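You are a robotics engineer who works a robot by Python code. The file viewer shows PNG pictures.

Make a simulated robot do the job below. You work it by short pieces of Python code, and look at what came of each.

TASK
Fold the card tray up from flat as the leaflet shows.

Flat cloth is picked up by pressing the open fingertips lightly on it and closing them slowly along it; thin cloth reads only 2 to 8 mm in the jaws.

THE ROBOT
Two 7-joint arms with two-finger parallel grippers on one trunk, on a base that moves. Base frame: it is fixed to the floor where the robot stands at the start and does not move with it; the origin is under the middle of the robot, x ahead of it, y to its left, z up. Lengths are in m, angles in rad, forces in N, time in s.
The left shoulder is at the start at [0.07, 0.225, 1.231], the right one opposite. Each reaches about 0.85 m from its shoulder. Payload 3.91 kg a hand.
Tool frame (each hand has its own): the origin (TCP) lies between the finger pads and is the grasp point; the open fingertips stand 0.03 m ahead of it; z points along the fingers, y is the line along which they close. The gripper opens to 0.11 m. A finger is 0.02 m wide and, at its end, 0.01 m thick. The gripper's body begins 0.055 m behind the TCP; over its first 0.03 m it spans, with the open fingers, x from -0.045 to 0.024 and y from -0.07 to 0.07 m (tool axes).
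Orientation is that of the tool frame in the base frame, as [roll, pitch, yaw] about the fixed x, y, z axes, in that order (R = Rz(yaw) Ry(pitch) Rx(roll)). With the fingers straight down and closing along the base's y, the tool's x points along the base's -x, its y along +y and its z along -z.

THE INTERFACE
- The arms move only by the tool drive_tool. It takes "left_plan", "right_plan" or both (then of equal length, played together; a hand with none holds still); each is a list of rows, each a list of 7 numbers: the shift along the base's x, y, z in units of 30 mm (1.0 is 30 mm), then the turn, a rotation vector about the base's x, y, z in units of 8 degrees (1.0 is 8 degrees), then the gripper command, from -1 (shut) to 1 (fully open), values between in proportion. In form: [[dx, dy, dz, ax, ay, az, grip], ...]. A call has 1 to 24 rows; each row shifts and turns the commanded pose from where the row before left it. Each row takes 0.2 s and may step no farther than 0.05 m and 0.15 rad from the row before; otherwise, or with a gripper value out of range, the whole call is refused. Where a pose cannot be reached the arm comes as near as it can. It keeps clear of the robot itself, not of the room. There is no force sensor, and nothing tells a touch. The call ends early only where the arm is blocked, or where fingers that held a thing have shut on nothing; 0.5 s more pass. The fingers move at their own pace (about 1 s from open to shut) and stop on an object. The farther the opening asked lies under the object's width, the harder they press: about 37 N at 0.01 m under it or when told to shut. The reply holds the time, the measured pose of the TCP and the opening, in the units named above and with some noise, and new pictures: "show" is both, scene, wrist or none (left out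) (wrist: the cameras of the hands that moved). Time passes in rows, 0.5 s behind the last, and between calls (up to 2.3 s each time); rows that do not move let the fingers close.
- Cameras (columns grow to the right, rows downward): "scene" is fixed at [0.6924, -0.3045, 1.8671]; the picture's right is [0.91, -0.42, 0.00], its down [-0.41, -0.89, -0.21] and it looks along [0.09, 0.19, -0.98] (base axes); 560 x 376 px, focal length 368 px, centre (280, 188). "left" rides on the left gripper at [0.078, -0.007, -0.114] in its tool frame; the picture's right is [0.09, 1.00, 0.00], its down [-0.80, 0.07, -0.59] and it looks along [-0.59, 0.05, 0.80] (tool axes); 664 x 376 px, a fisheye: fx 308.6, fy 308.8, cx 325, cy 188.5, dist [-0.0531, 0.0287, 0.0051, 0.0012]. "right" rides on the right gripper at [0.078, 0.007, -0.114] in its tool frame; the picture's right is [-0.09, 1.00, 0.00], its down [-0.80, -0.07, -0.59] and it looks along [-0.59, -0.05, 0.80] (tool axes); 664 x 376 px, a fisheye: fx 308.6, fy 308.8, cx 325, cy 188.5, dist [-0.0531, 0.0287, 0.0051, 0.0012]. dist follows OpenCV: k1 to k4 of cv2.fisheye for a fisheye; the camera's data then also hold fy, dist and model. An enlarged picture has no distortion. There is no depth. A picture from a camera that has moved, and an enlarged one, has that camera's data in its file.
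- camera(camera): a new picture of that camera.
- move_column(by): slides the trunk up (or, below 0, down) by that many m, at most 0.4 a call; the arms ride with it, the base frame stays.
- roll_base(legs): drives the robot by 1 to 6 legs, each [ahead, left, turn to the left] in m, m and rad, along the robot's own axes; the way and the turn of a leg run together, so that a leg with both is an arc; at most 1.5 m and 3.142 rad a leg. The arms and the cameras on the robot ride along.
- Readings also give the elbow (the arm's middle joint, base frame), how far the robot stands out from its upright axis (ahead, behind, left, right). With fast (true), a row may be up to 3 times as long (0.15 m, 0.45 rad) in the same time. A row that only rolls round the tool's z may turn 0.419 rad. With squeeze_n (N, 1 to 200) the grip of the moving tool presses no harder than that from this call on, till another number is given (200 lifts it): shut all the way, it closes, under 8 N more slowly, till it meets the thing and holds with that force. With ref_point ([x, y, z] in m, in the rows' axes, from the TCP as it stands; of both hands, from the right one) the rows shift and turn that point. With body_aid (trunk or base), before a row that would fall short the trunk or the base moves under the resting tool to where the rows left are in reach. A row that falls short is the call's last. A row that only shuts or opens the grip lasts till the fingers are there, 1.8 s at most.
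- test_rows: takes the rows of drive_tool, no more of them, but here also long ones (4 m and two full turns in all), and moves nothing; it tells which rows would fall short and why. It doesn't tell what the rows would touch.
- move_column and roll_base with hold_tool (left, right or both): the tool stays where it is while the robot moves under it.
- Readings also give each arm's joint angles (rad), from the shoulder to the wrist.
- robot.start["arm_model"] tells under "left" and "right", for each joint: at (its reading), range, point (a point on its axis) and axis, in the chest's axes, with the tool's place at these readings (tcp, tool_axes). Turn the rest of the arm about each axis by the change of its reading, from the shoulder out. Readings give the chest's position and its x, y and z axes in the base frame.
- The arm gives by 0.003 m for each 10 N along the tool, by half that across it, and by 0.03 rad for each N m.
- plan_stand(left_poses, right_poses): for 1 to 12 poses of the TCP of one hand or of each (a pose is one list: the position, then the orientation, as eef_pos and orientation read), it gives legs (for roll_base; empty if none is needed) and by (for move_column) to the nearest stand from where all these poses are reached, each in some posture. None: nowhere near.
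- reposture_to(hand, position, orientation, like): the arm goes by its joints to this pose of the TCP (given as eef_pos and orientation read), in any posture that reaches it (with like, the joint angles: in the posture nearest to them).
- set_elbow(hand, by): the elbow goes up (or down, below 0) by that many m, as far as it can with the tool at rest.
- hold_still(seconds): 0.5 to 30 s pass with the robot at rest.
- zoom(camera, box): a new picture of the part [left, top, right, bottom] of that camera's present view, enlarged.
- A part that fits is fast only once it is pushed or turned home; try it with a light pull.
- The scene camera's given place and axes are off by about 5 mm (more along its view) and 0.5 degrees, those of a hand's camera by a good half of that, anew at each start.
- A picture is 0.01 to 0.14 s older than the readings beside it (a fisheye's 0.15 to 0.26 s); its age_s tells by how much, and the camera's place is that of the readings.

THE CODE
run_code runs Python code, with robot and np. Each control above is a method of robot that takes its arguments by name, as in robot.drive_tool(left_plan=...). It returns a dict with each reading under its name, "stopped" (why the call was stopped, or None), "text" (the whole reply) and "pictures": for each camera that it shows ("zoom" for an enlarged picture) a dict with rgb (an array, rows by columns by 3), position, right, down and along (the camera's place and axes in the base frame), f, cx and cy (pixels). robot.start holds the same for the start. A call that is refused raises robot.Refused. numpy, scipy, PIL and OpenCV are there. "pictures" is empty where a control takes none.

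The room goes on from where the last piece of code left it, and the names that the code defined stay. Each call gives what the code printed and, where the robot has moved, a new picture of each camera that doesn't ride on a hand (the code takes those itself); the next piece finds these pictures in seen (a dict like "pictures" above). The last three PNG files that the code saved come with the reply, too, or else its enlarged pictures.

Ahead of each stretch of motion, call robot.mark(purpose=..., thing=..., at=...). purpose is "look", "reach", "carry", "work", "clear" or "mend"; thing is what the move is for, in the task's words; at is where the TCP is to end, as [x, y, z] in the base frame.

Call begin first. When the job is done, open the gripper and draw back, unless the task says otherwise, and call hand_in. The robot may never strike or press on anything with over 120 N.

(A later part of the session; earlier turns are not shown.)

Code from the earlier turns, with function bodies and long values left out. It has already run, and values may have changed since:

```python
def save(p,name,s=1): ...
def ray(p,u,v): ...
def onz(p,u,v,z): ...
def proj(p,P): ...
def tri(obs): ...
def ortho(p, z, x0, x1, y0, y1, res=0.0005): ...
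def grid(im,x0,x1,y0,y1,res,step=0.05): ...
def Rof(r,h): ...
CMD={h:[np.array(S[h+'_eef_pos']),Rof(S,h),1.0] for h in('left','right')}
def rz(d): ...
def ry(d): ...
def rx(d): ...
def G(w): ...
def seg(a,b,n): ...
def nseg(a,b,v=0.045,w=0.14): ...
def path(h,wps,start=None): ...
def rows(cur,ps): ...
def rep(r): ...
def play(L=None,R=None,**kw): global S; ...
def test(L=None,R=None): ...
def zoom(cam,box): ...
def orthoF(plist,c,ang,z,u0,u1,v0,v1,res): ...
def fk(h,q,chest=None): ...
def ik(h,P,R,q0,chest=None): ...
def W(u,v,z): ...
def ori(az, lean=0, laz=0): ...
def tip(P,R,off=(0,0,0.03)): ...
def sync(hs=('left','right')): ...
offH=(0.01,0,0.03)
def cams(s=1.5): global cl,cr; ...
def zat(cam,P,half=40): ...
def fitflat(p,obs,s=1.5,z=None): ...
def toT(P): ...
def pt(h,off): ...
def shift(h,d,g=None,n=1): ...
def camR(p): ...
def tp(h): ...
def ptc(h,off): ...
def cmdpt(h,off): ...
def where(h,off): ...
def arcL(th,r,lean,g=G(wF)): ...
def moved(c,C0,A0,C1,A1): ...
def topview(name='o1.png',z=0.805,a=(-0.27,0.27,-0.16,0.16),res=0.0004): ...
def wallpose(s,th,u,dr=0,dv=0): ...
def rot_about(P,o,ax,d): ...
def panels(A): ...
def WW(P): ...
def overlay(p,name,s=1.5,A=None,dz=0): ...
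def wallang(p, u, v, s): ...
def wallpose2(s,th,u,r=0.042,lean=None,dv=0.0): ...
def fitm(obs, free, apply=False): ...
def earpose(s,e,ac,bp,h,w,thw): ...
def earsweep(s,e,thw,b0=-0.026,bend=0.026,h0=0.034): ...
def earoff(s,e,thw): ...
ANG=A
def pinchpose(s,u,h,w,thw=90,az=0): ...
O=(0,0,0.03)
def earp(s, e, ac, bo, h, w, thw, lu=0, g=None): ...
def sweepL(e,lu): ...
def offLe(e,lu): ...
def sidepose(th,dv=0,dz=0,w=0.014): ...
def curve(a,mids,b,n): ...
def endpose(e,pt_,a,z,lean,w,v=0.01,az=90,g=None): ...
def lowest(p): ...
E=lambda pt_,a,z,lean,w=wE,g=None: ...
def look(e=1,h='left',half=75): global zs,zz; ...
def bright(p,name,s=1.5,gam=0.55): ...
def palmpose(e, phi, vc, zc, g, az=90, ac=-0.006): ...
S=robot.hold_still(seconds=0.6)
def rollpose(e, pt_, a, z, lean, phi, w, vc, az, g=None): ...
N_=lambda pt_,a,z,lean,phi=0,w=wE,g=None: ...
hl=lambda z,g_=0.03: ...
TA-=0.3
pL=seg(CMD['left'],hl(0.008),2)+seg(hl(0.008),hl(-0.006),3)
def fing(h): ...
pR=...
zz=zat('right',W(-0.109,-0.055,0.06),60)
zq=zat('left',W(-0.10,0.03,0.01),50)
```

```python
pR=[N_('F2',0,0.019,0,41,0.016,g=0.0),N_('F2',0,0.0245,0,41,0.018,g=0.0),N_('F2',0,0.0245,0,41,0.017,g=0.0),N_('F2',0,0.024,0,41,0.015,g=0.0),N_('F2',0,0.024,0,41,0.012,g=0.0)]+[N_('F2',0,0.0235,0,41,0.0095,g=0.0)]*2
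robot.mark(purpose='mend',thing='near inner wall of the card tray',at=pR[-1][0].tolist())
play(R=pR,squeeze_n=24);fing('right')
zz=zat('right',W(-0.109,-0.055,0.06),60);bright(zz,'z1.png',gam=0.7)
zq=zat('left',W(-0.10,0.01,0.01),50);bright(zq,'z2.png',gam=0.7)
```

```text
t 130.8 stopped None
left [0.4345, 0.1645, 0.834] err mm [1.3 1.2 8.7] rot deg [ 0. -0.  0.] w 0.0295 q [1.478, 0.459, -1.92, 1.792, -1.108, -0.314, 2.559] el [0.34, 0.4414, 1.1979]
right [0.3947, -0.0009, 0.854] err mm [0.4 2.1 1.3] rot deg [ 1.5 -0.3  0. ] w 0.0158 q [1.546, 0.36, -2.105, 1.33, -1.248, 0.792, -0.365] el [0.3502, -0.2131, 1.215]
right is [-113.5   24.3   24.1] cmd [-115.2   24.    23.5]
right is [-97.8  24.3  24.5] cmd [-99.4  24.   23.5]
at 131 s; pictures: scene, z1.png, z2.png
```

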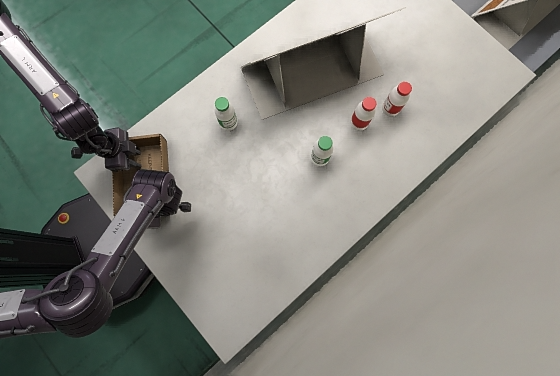

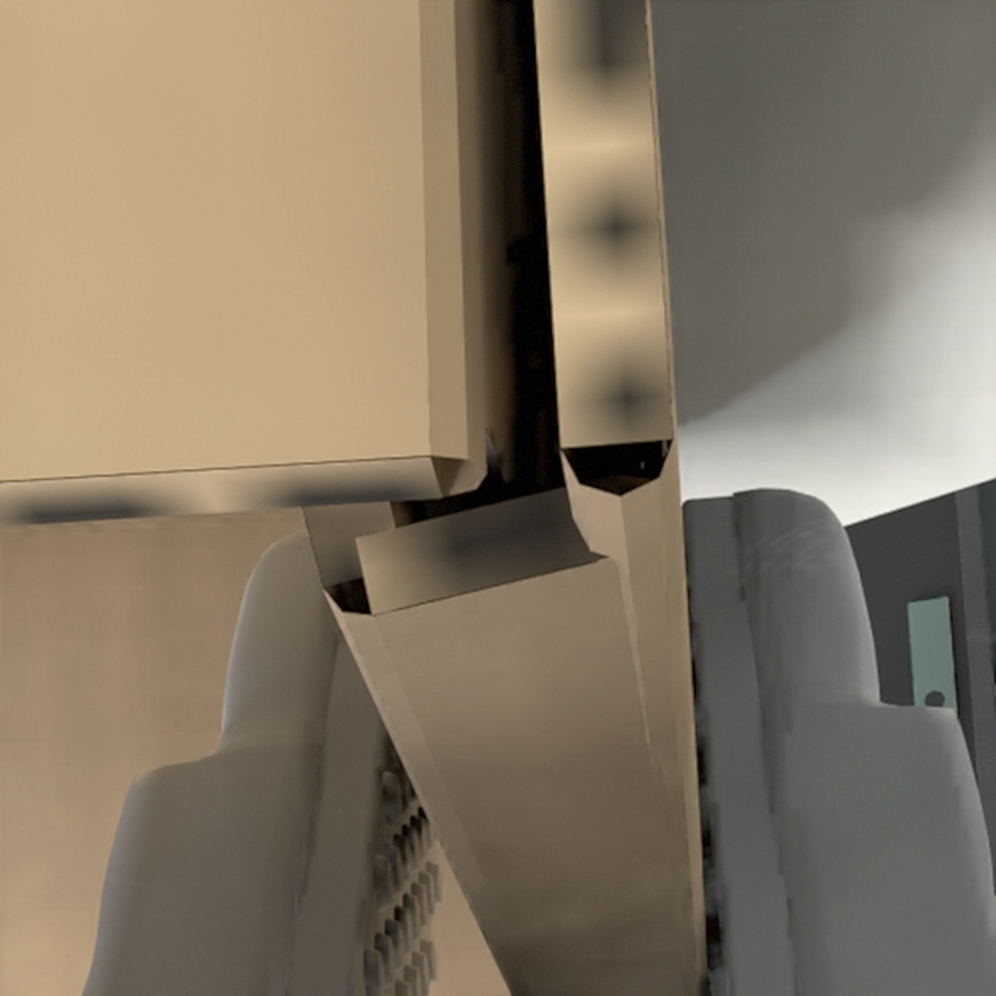

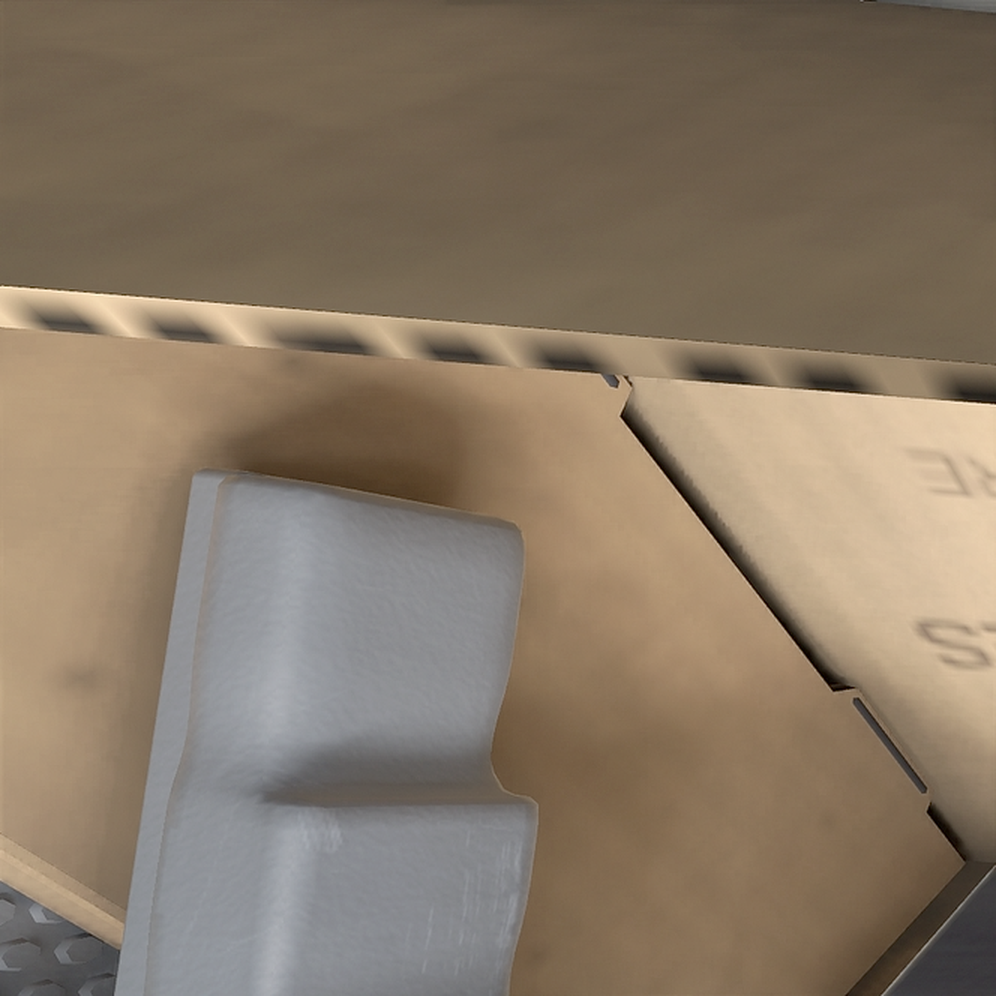

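```python
pR=[N_('F2',0,0.0235,l,41,0.0095,g=0.0) for l in(-0.3,-0.6,-0.9,-1.2,-1.2,-1.2)]
robot.mark(purpose='work',thing='near inner wall of the card tray',at=N_('F2',0.001,0.008,0,41,0.009)[0].tolist())
play(R=pR);fing('right')
zz=zat('right',W(-0.109,-0.055,0.06),60);bright(zz,'z1.png',gam=0.7)
zq=zat('left',W(-0.10,0.01,0.01),50);bright(zq,'z2.png',gam=0.7)
```

```text
t 132.0 stopped None
left [0.4345, 0.1645, 0.834] err mm [1.3 1.2 8.7] rot deg [ 0. -0.  0.] w 0.0295 q [1.478, 0.459, -1.92, 1.792, -1.108, -0.314, 2.559] el [0.34, 0.4414, 1.1979]
right [0.3941, -0.0006, 0.8556] err mm [-0.4  1.8  3. ] rot deg [ 1.5 -0.5 -0.2] w 0.0153 q [1.548, 0.347, -2.108, 1.321, -1.258, 0.794, -0.356] el [0.3541, -0.2108, 1.2146]
right is [-111.7   22.8   26.5] cmd [-114.9   24.    23.6]
right is [-96.4  22.7  26.6] cmd [-99.6  24.   23.2]
at 132 s; pictures: scene, z1.png, z2.png
```

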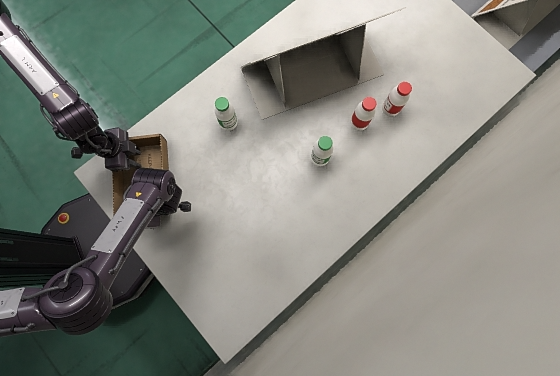

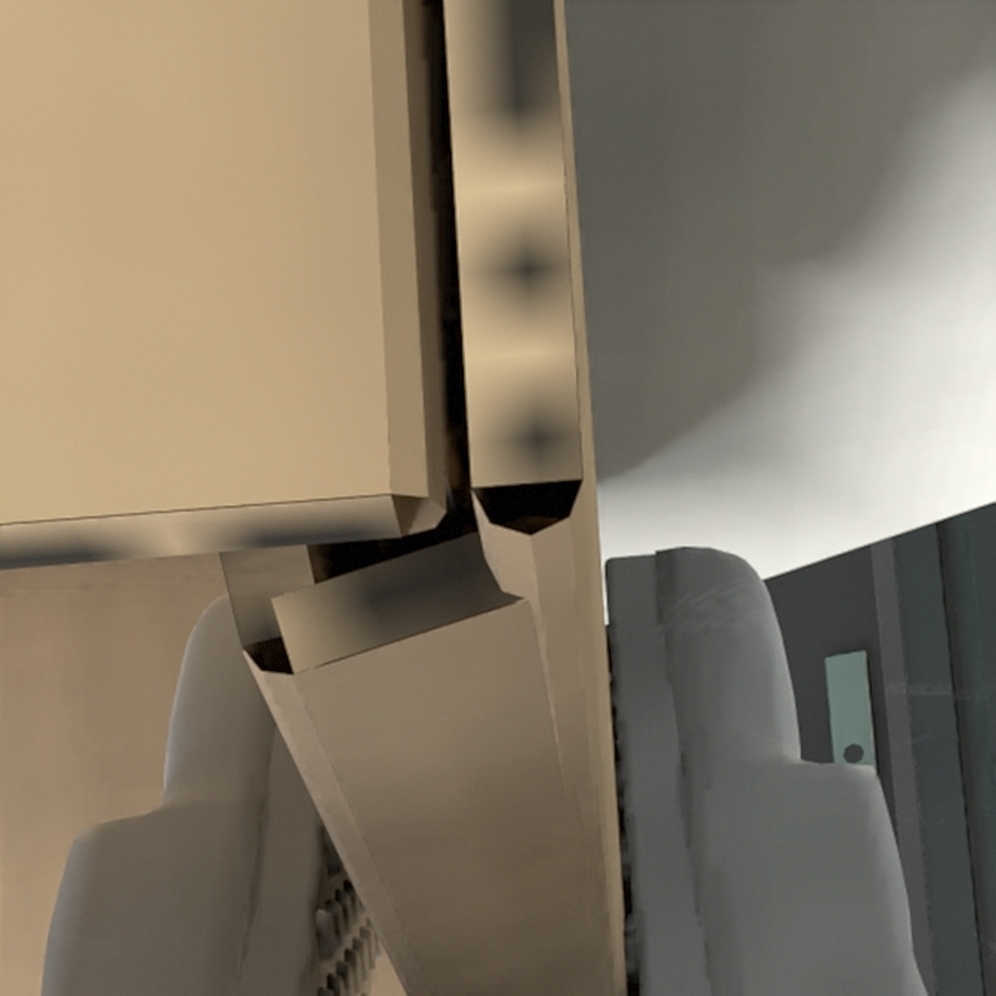

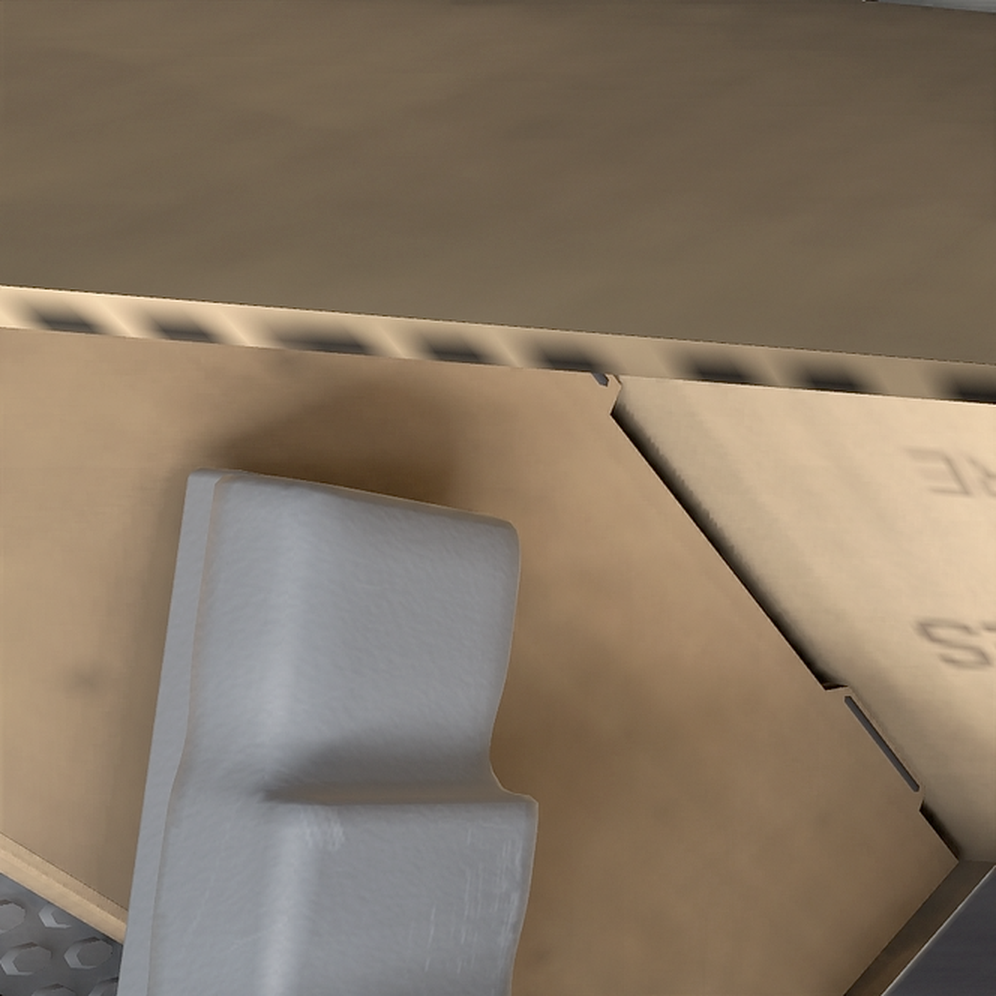

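```python
M_=lambda a,z,g,l=0: N_('mid',a,z,l,41,0.01,g=g)
robot.mark(purpose='mend',thing='near inner wall of the card tray',at=M_(-0.004,0.017,0)[0].tolist())
play(R=[M_(-0.007,0.0235,0.020,-0.5),M_(-0.009,0.0235,0.020),M_(-0.009,0.023,0.020),M_(-0.009,0.019,0.020),M_(-0.009,0.014,0.020),M_(-0.009,0.011,0.020)]);fing('right')
play(R=[M_(-0.008,0.013,0.0),M_(-0.007,0.0145,0.0),M_(-0.006,0.016,0.0),M_(-0.005,0.017,0.0),M_(-0.004,0.018,0.0),M_(-0.004,0.019,0.0)],squeeze_n=9);fing('right')
zz=zat('right',W(-0.109,-0.055,0.06),60);bright(zz,'z1.png',gam=0.7)
zq=zat('left',W(-0.10,0.01,0.01),50);bright(zq,'z2.png',gam=0.7)
```

```text
t 133.5 stopped None
left [0.4345, 0.1645, 0.834] err mm [1.3 1.2 8.7] rot deg [ 0. -0.  0.] w 0.0295 q [1.478, 0.459, -1.92, 1.791, -1.108, -0.314, 2.557] el [0.34, 0.4414, 1.1979]
right [0.3958, 0.0014, 0.842] err mm [0.2 0.3 1.8] rot deg [0.5 0.2 0.1] w 0.0191 q [1.522, 0.319, -2.124, 1.274, -1.25, 0.803, -0.379] el [0.3549, -0.2037, 1.2083]
right is [-112.8   23.8   14.2] cmd [-112.6   24.    11. ]
right is [-93.7  23.9  14.4] cmd [-93.4  24.   11. ]
t 135.2 stopped None
left [0.4333, 0.164, 0.833] err mm [0.1 0.7 7.7] rot deg [-0.3  0.2 -0.1] w 0.0295 q [1.478, 0.463, -1.918, 1.796, -1.107, -0.309, 2.553] el [0.34, 0.4405, 1.1985]
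right [0.3949, -0.0033, 0.8461] err mm [ 0.9  0.4 -2.1] rot deg [ 0.2 -0.4 -0.3] w 0.0128 q [1.531, 0.351, -2.108, 1.319, -1.248, 0.775, -0.356] el [0.3488, -0.215, 1.2113]
right is [-113.    24.2   15.2] cmd [-114.4   24.    19. ]
right is [-100.2   24.2   15.3] cmd [-101.6   24.    19. ]
at 135 s; pictures: scene, z1.png, z2.png
```

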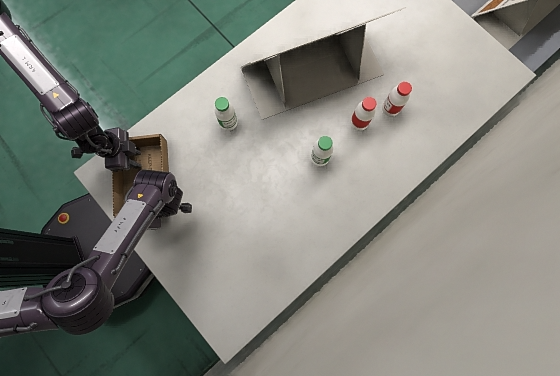

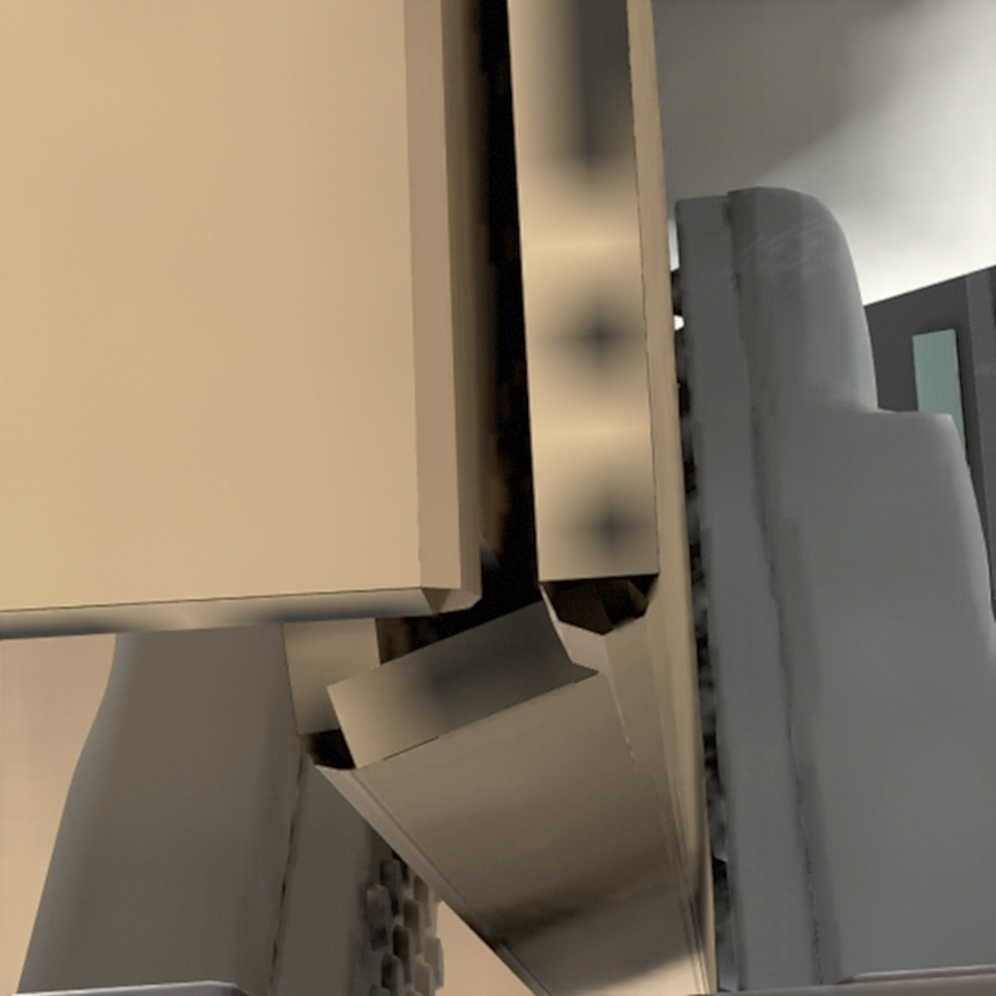

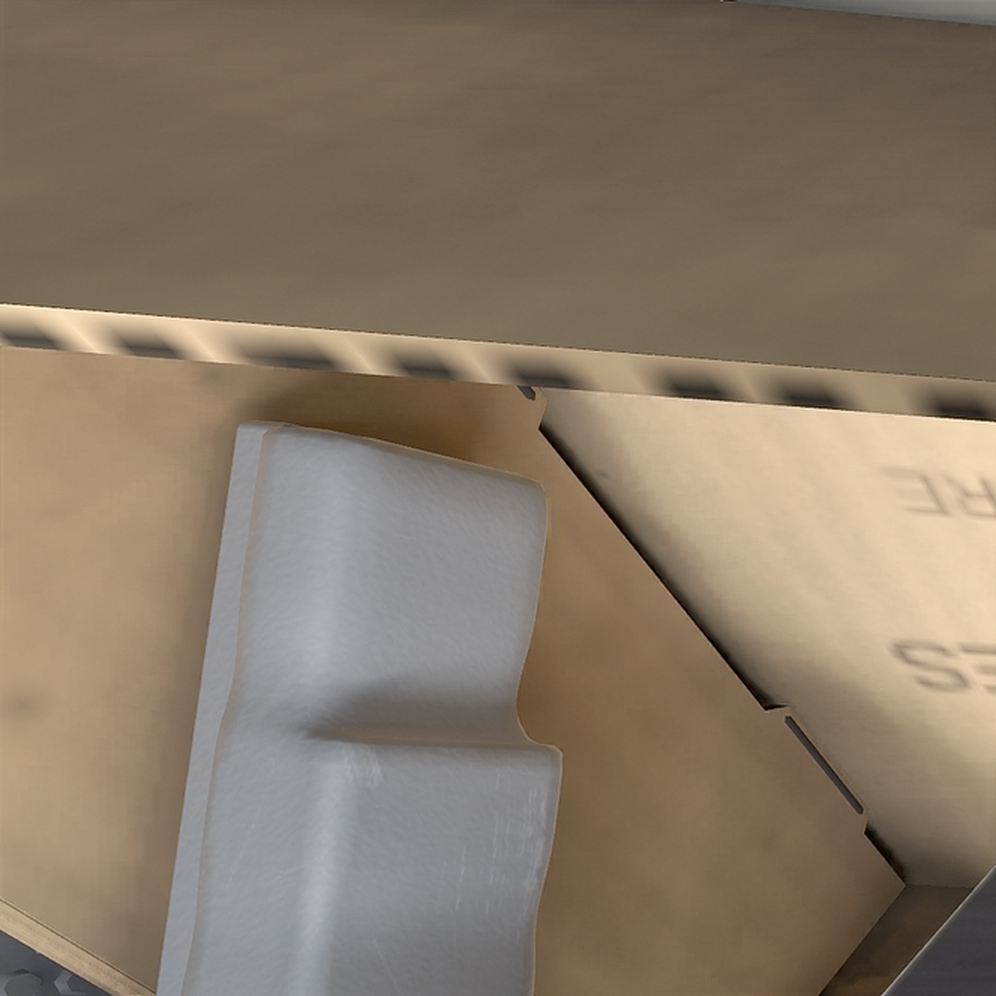

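```python
play(R=[M_(-0.0045,0.018,0.0),M_(-0.0045,0.0175,0.0),M_(-0.0045,0.017,0.0)],squeeze_n=20);fing('right')
zz=zat('right',W(-0.109,-0.055,0.06),60);bright(zz,'z1.png',gam=0.7)
zq=zat('left',W(-0.10,0.01,0.01),50);bright(zq,'z2.png',gam=0.7)
```

```text
t 136.1 stopped None
left [0.4334, 0.1638, 0.8327] err mm [0.2 0.5 7.4] rot deg [-0.   0.2  0. ] w 0.0295 q [1.478, 0.461, -1.92, 1.792, -1.108, -0.312, 2.555] el [0.3416, 0.4403, 1.197]
right [0.3931, -0.004, 0.8458] err mm [-1.1 -0.8 -0.4] rot deg [ 0.1 -0.3 -0.1] w 0.0086 q [1.531, 0.346, -2.114, 1.312, -1.251, 0.777, -0.36] el [0.3527, -0.2123, 1.2099]
right is [-112.    24.1   16.3] cmd [-111.8   24.    17. ]
right is [-103.4   24.    16.3] cmd [-103.2   24.    17. ]
at 136 s; pictures: scene, z1.png, z2.png
```

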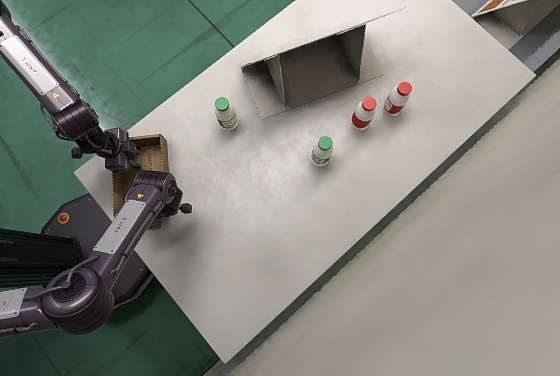

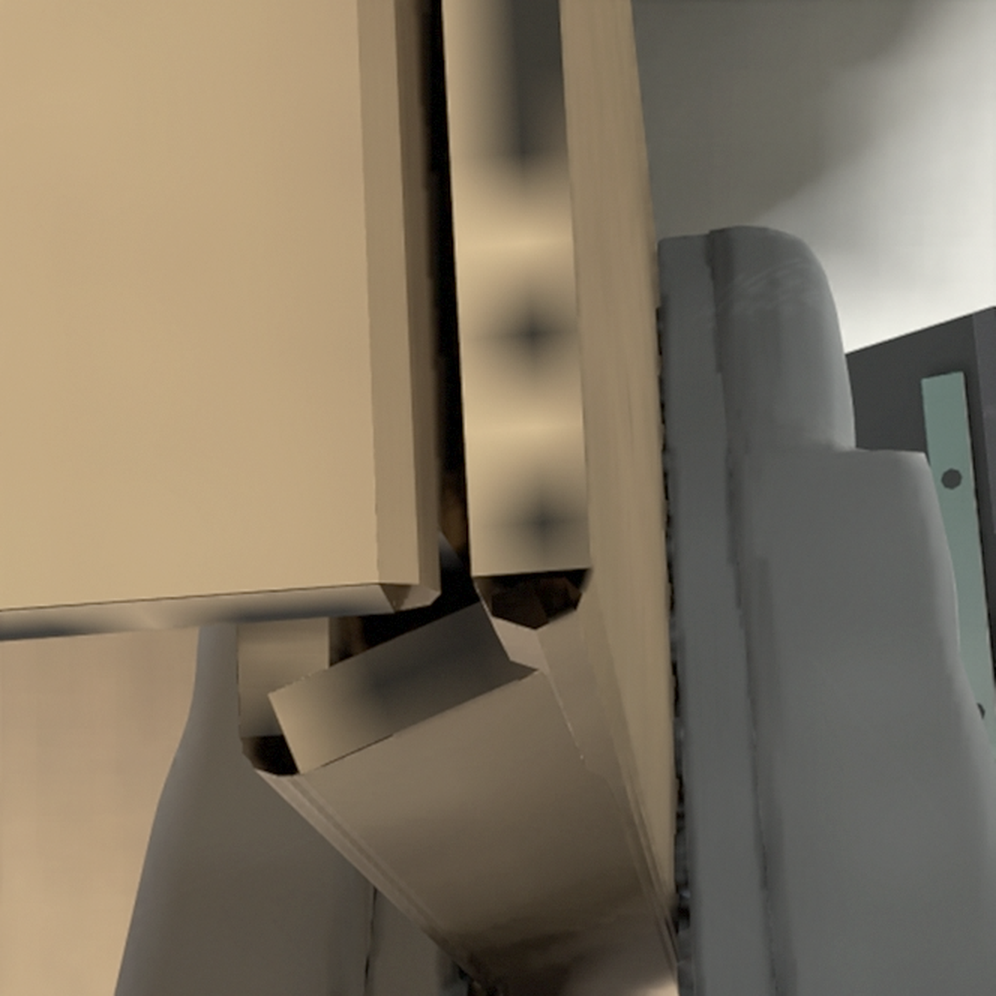

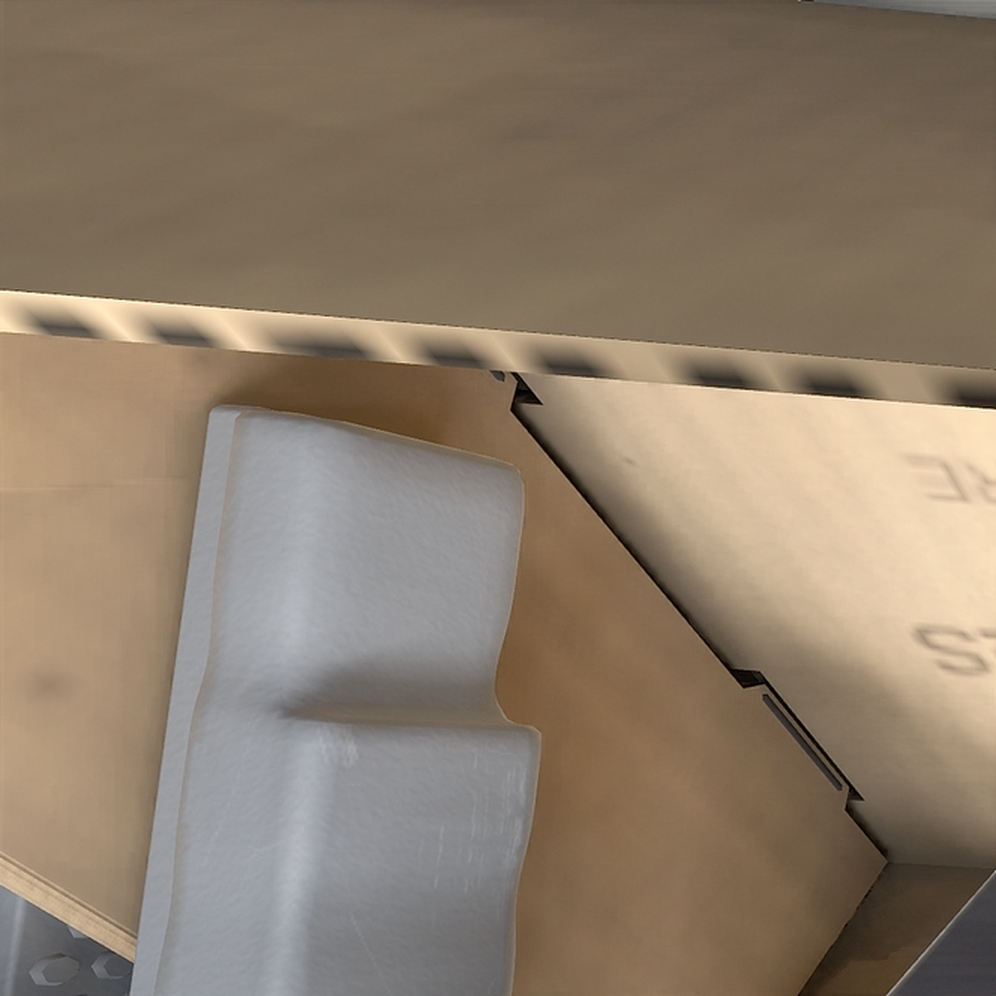

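```python
import inspect
print(S['text'][:1500])
print(CMD)
p=zat('right',W(-0.109,-0.055,0.06),60); bright(p,'a.png',gam=0.7)
p=zat('left',W(-0.10,0.01,0.01),50); bright(p,'b.png',gam=0.7)
```

```text
time_s: 136.1
left_eef_pos: [0.4334, 0.1638, 0.8327]
left_orientation: [-3.14, 0.172, 2.833]
left_grip_width: 0.0295
left_joint angles: [1.478, 0.461, -1.92, 1.792, -1.108, -0.312, 2.555]
left_elbow: [0.3416, 0.4403, 1.197]
right_eef_pos: [0.3931, -0.004, 0.8458]
right_orientation: [-3.138, 0.711, -0.308]
right_grip_width: 0.0086
right_joint angles: [1.531, 0.346, -2.114, 1.312, -1.251, 0.777, -0.36]
right_elbow: [0.3527, -0.2123, 1.2099]
right joints allow a turn about the tool's z of: [3.491, -2.967]
trunk travel left (down, up): [-0.726, 0.214]
robot x, y, heading: [-0.0025, 0.1014, -0.004]
stands out: [0.581, 0.265, 0.411, 0.392]
chest position: [-0.0022, 0.0988, 1.2313]
chest axes: [[1.0, -0.0003, -0.0028], [0.0003, 1.0, 0.0007], [0.0028, -0.0007, 1.0]]
{'left': [array([0.4332, 0.1633, 0.8253]), Rotation.from_matrix(array([[-0.9382,  0.304 ,  0.1654],
                            [ 0.2994,  0.9527, -0.0528],
                            [-0.1736, -0.    , -0.9848]])), -0.4545454545454546], 'right': [array([ 0.3942, -0.0032,  0.8462]), Rotation.from_matrix(array([[ 0.719 , -0.304 , -0.625 ],
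                            [-0.2295, -0.9527,  0.1995],
                            [-0.6561, -0.    , -0.7547]])), -1.0]}
at 136 s; pictures: a.png, b.png
```

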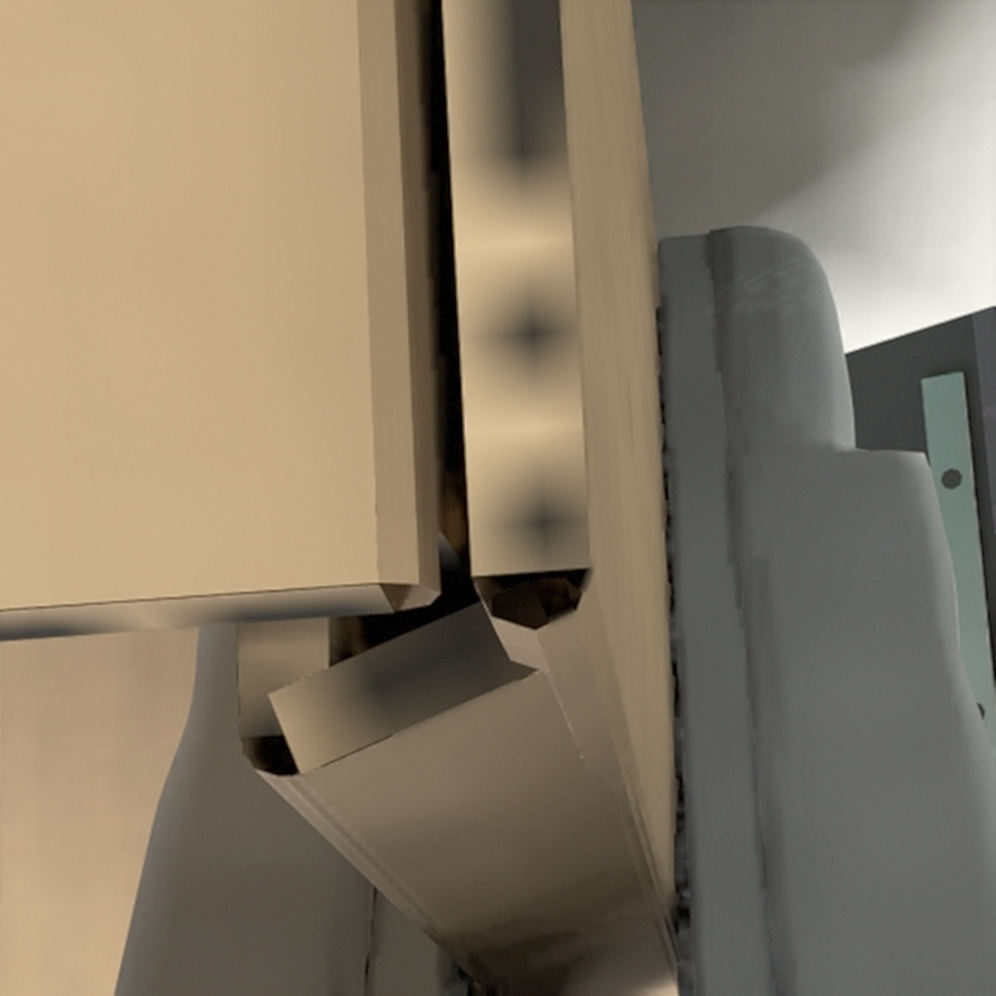

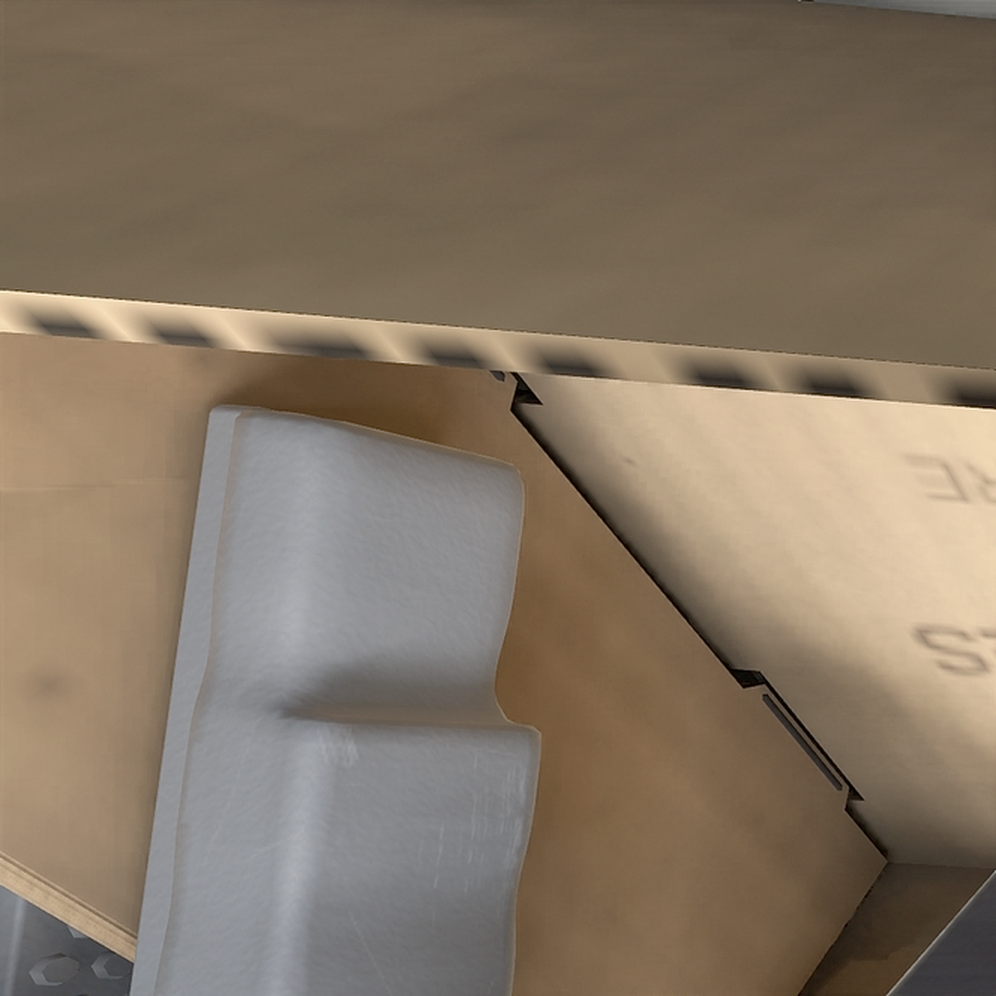

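```python
tg=M_(-0.0045,-0.005,0.0)
robot.mark(purpose='work',thing='inner wall of the card tray, tabs into slots',at=list(map(float,tg[0])))
Rr=[M_(-0.0045,z,0.0) for z in (0.0168,0.0165,0.016,0.015,0.013,0.010,0.007,0.004,0.001,-0.002,-0.005,-0.005)]
r=play(R=Rr,squeeze_n=5)
where('right',O)
p=zat('right',W(-0.109,-0.055,0.06),60); bright(p,'a.png',gam=0.7)
p=zat('left',W(-0.10,0.01,0.01),50); bright(p,'b.png',gam=0.7)
```

```text
t 139.1 stopped None
left [0.4334, 0.1639, 0.8327] err mm [0.2 0.6 7.4] rot deg [ 0.  -0.3  0.1] w 0.0295 q [1.477, 0.459, -1.922, 1.782, -1.101, -0.312, 2.548] el [0.3411, 0.4404, 1.1972]
right [0.3952, -0.0065, 0.8361] err mm [ 1.  -3.3 11.9] rot deg [-0.6 -2.5  0. ] w 0.0098 q [1.515, 0.337, -2.115, 1.297, -1.23, 0.737, -0.354] el [0.35, -0.2066, 1.206]
right is [-107.9   28.4   11.3] cmd [-107.5   31.5    1.6]
at 139 s; pictures: scene, a.png, b.png
```

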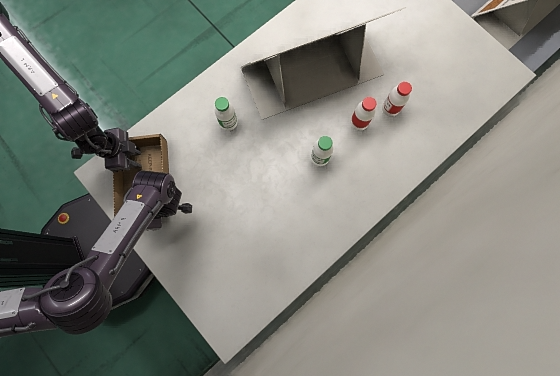

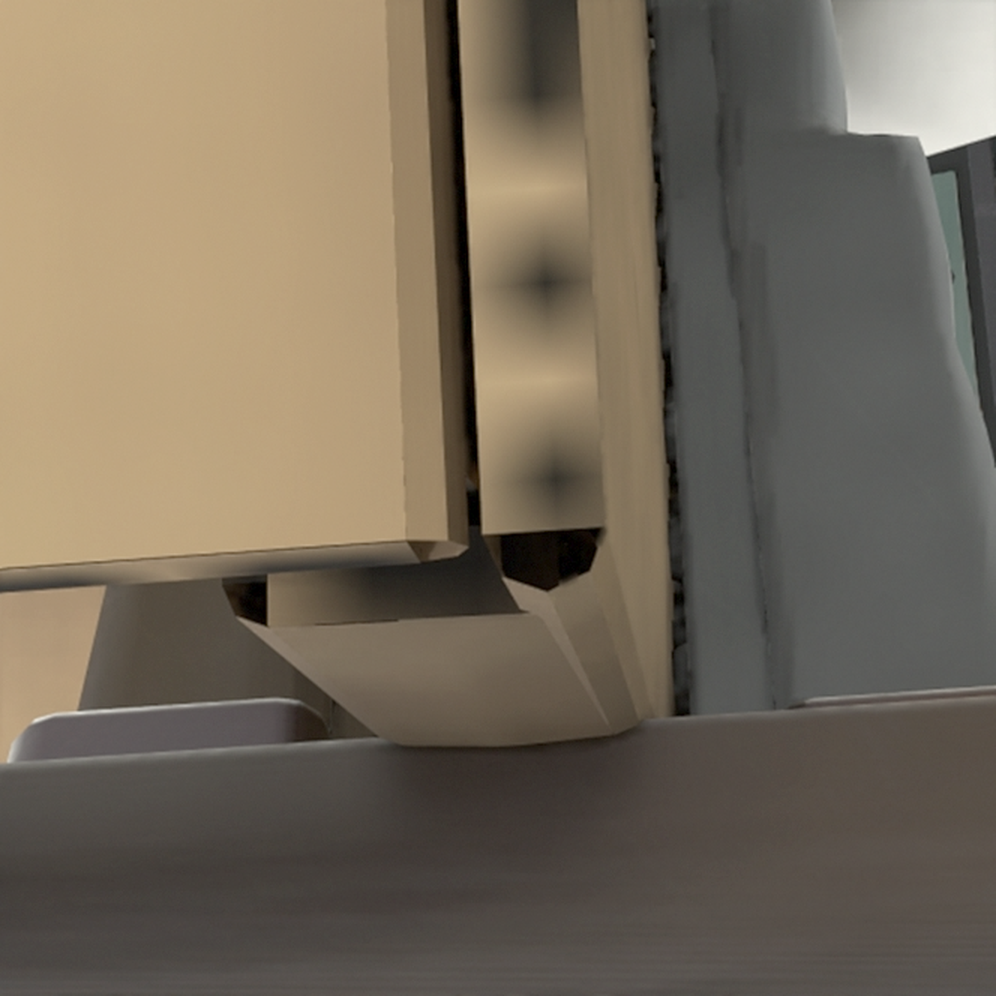

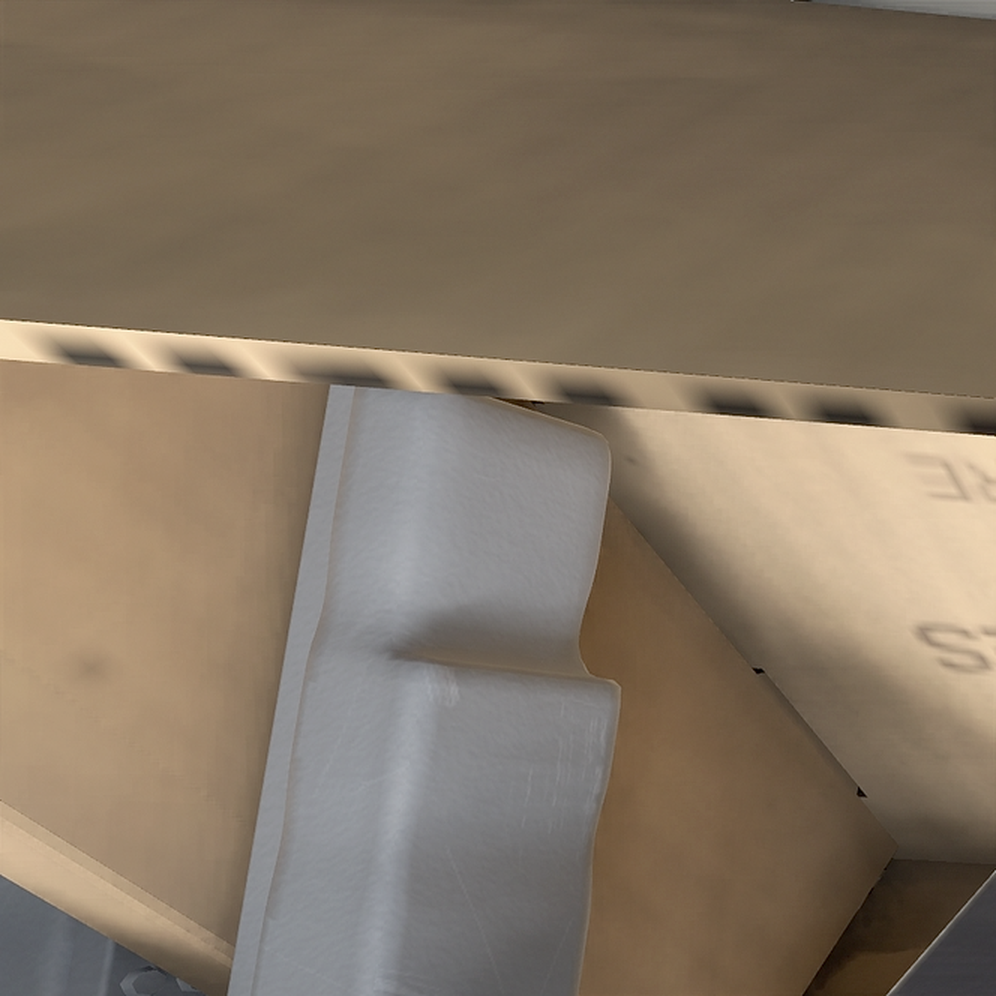

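```python
tg=M_(-0.005,0.024,0.024)
robot.mark(purpose='clear',thing='inner wall of the card tray',at=list(map(float,tg[0])))
Rr=[M_(-0.0047,-0.0055,0.024),M_(-0.005,-0.006,0.024),M_(-0.005,-0.0055,0.024),M_(-0.005,-0.005,0.024),M_(-0.005,-0.002,0.024),M_(-0.005,0.004,0.024),M_(-0.005,0.011,0.024),M_(-0.005,0.018,0.024),tg]
r=play(R=Rr,squeeze_n=22)
where('right',O)
p=zat('right',W(-0.109,-0.055,0.06),60); bright(p,'a.png',gam=0.7)
p=zat('left',W(-0.10,0.01,0.01),50); bright(p,'b.png',gam=0.7)
p=robot.camera(camera='right')['pictures']['right']; bright(p,'c.png',gam=0.7)
```

```text
t 141.7 stopped None
left [0.4337, 0.164, 0.8327] err mm [0.5 0.7 7.4] rot deg [-0.1 -0.1  0.1] w 0.0295 q [1.478, 0.459, -1.92, 1.792, -1.108, -0.312, 2.557] el [0.3388, 0.4391, 1.1998]
right [0.3941, -0.0044, 0.8532] err mm [-0.2 -1.7 -0. ] rot deg [ 0.3 -0.3  0.2] w 0.024 q [1.543, 0.354, -2.101, 1.325, -1.264, 0.782, -0.363] el [0.3512, -0.2118, 1.213]
right is [-106.3   31.4   32.1] cmd [-107.    31.5   30.6]
at 142 s; pictures: scene, a.png, b.png, c.png
```

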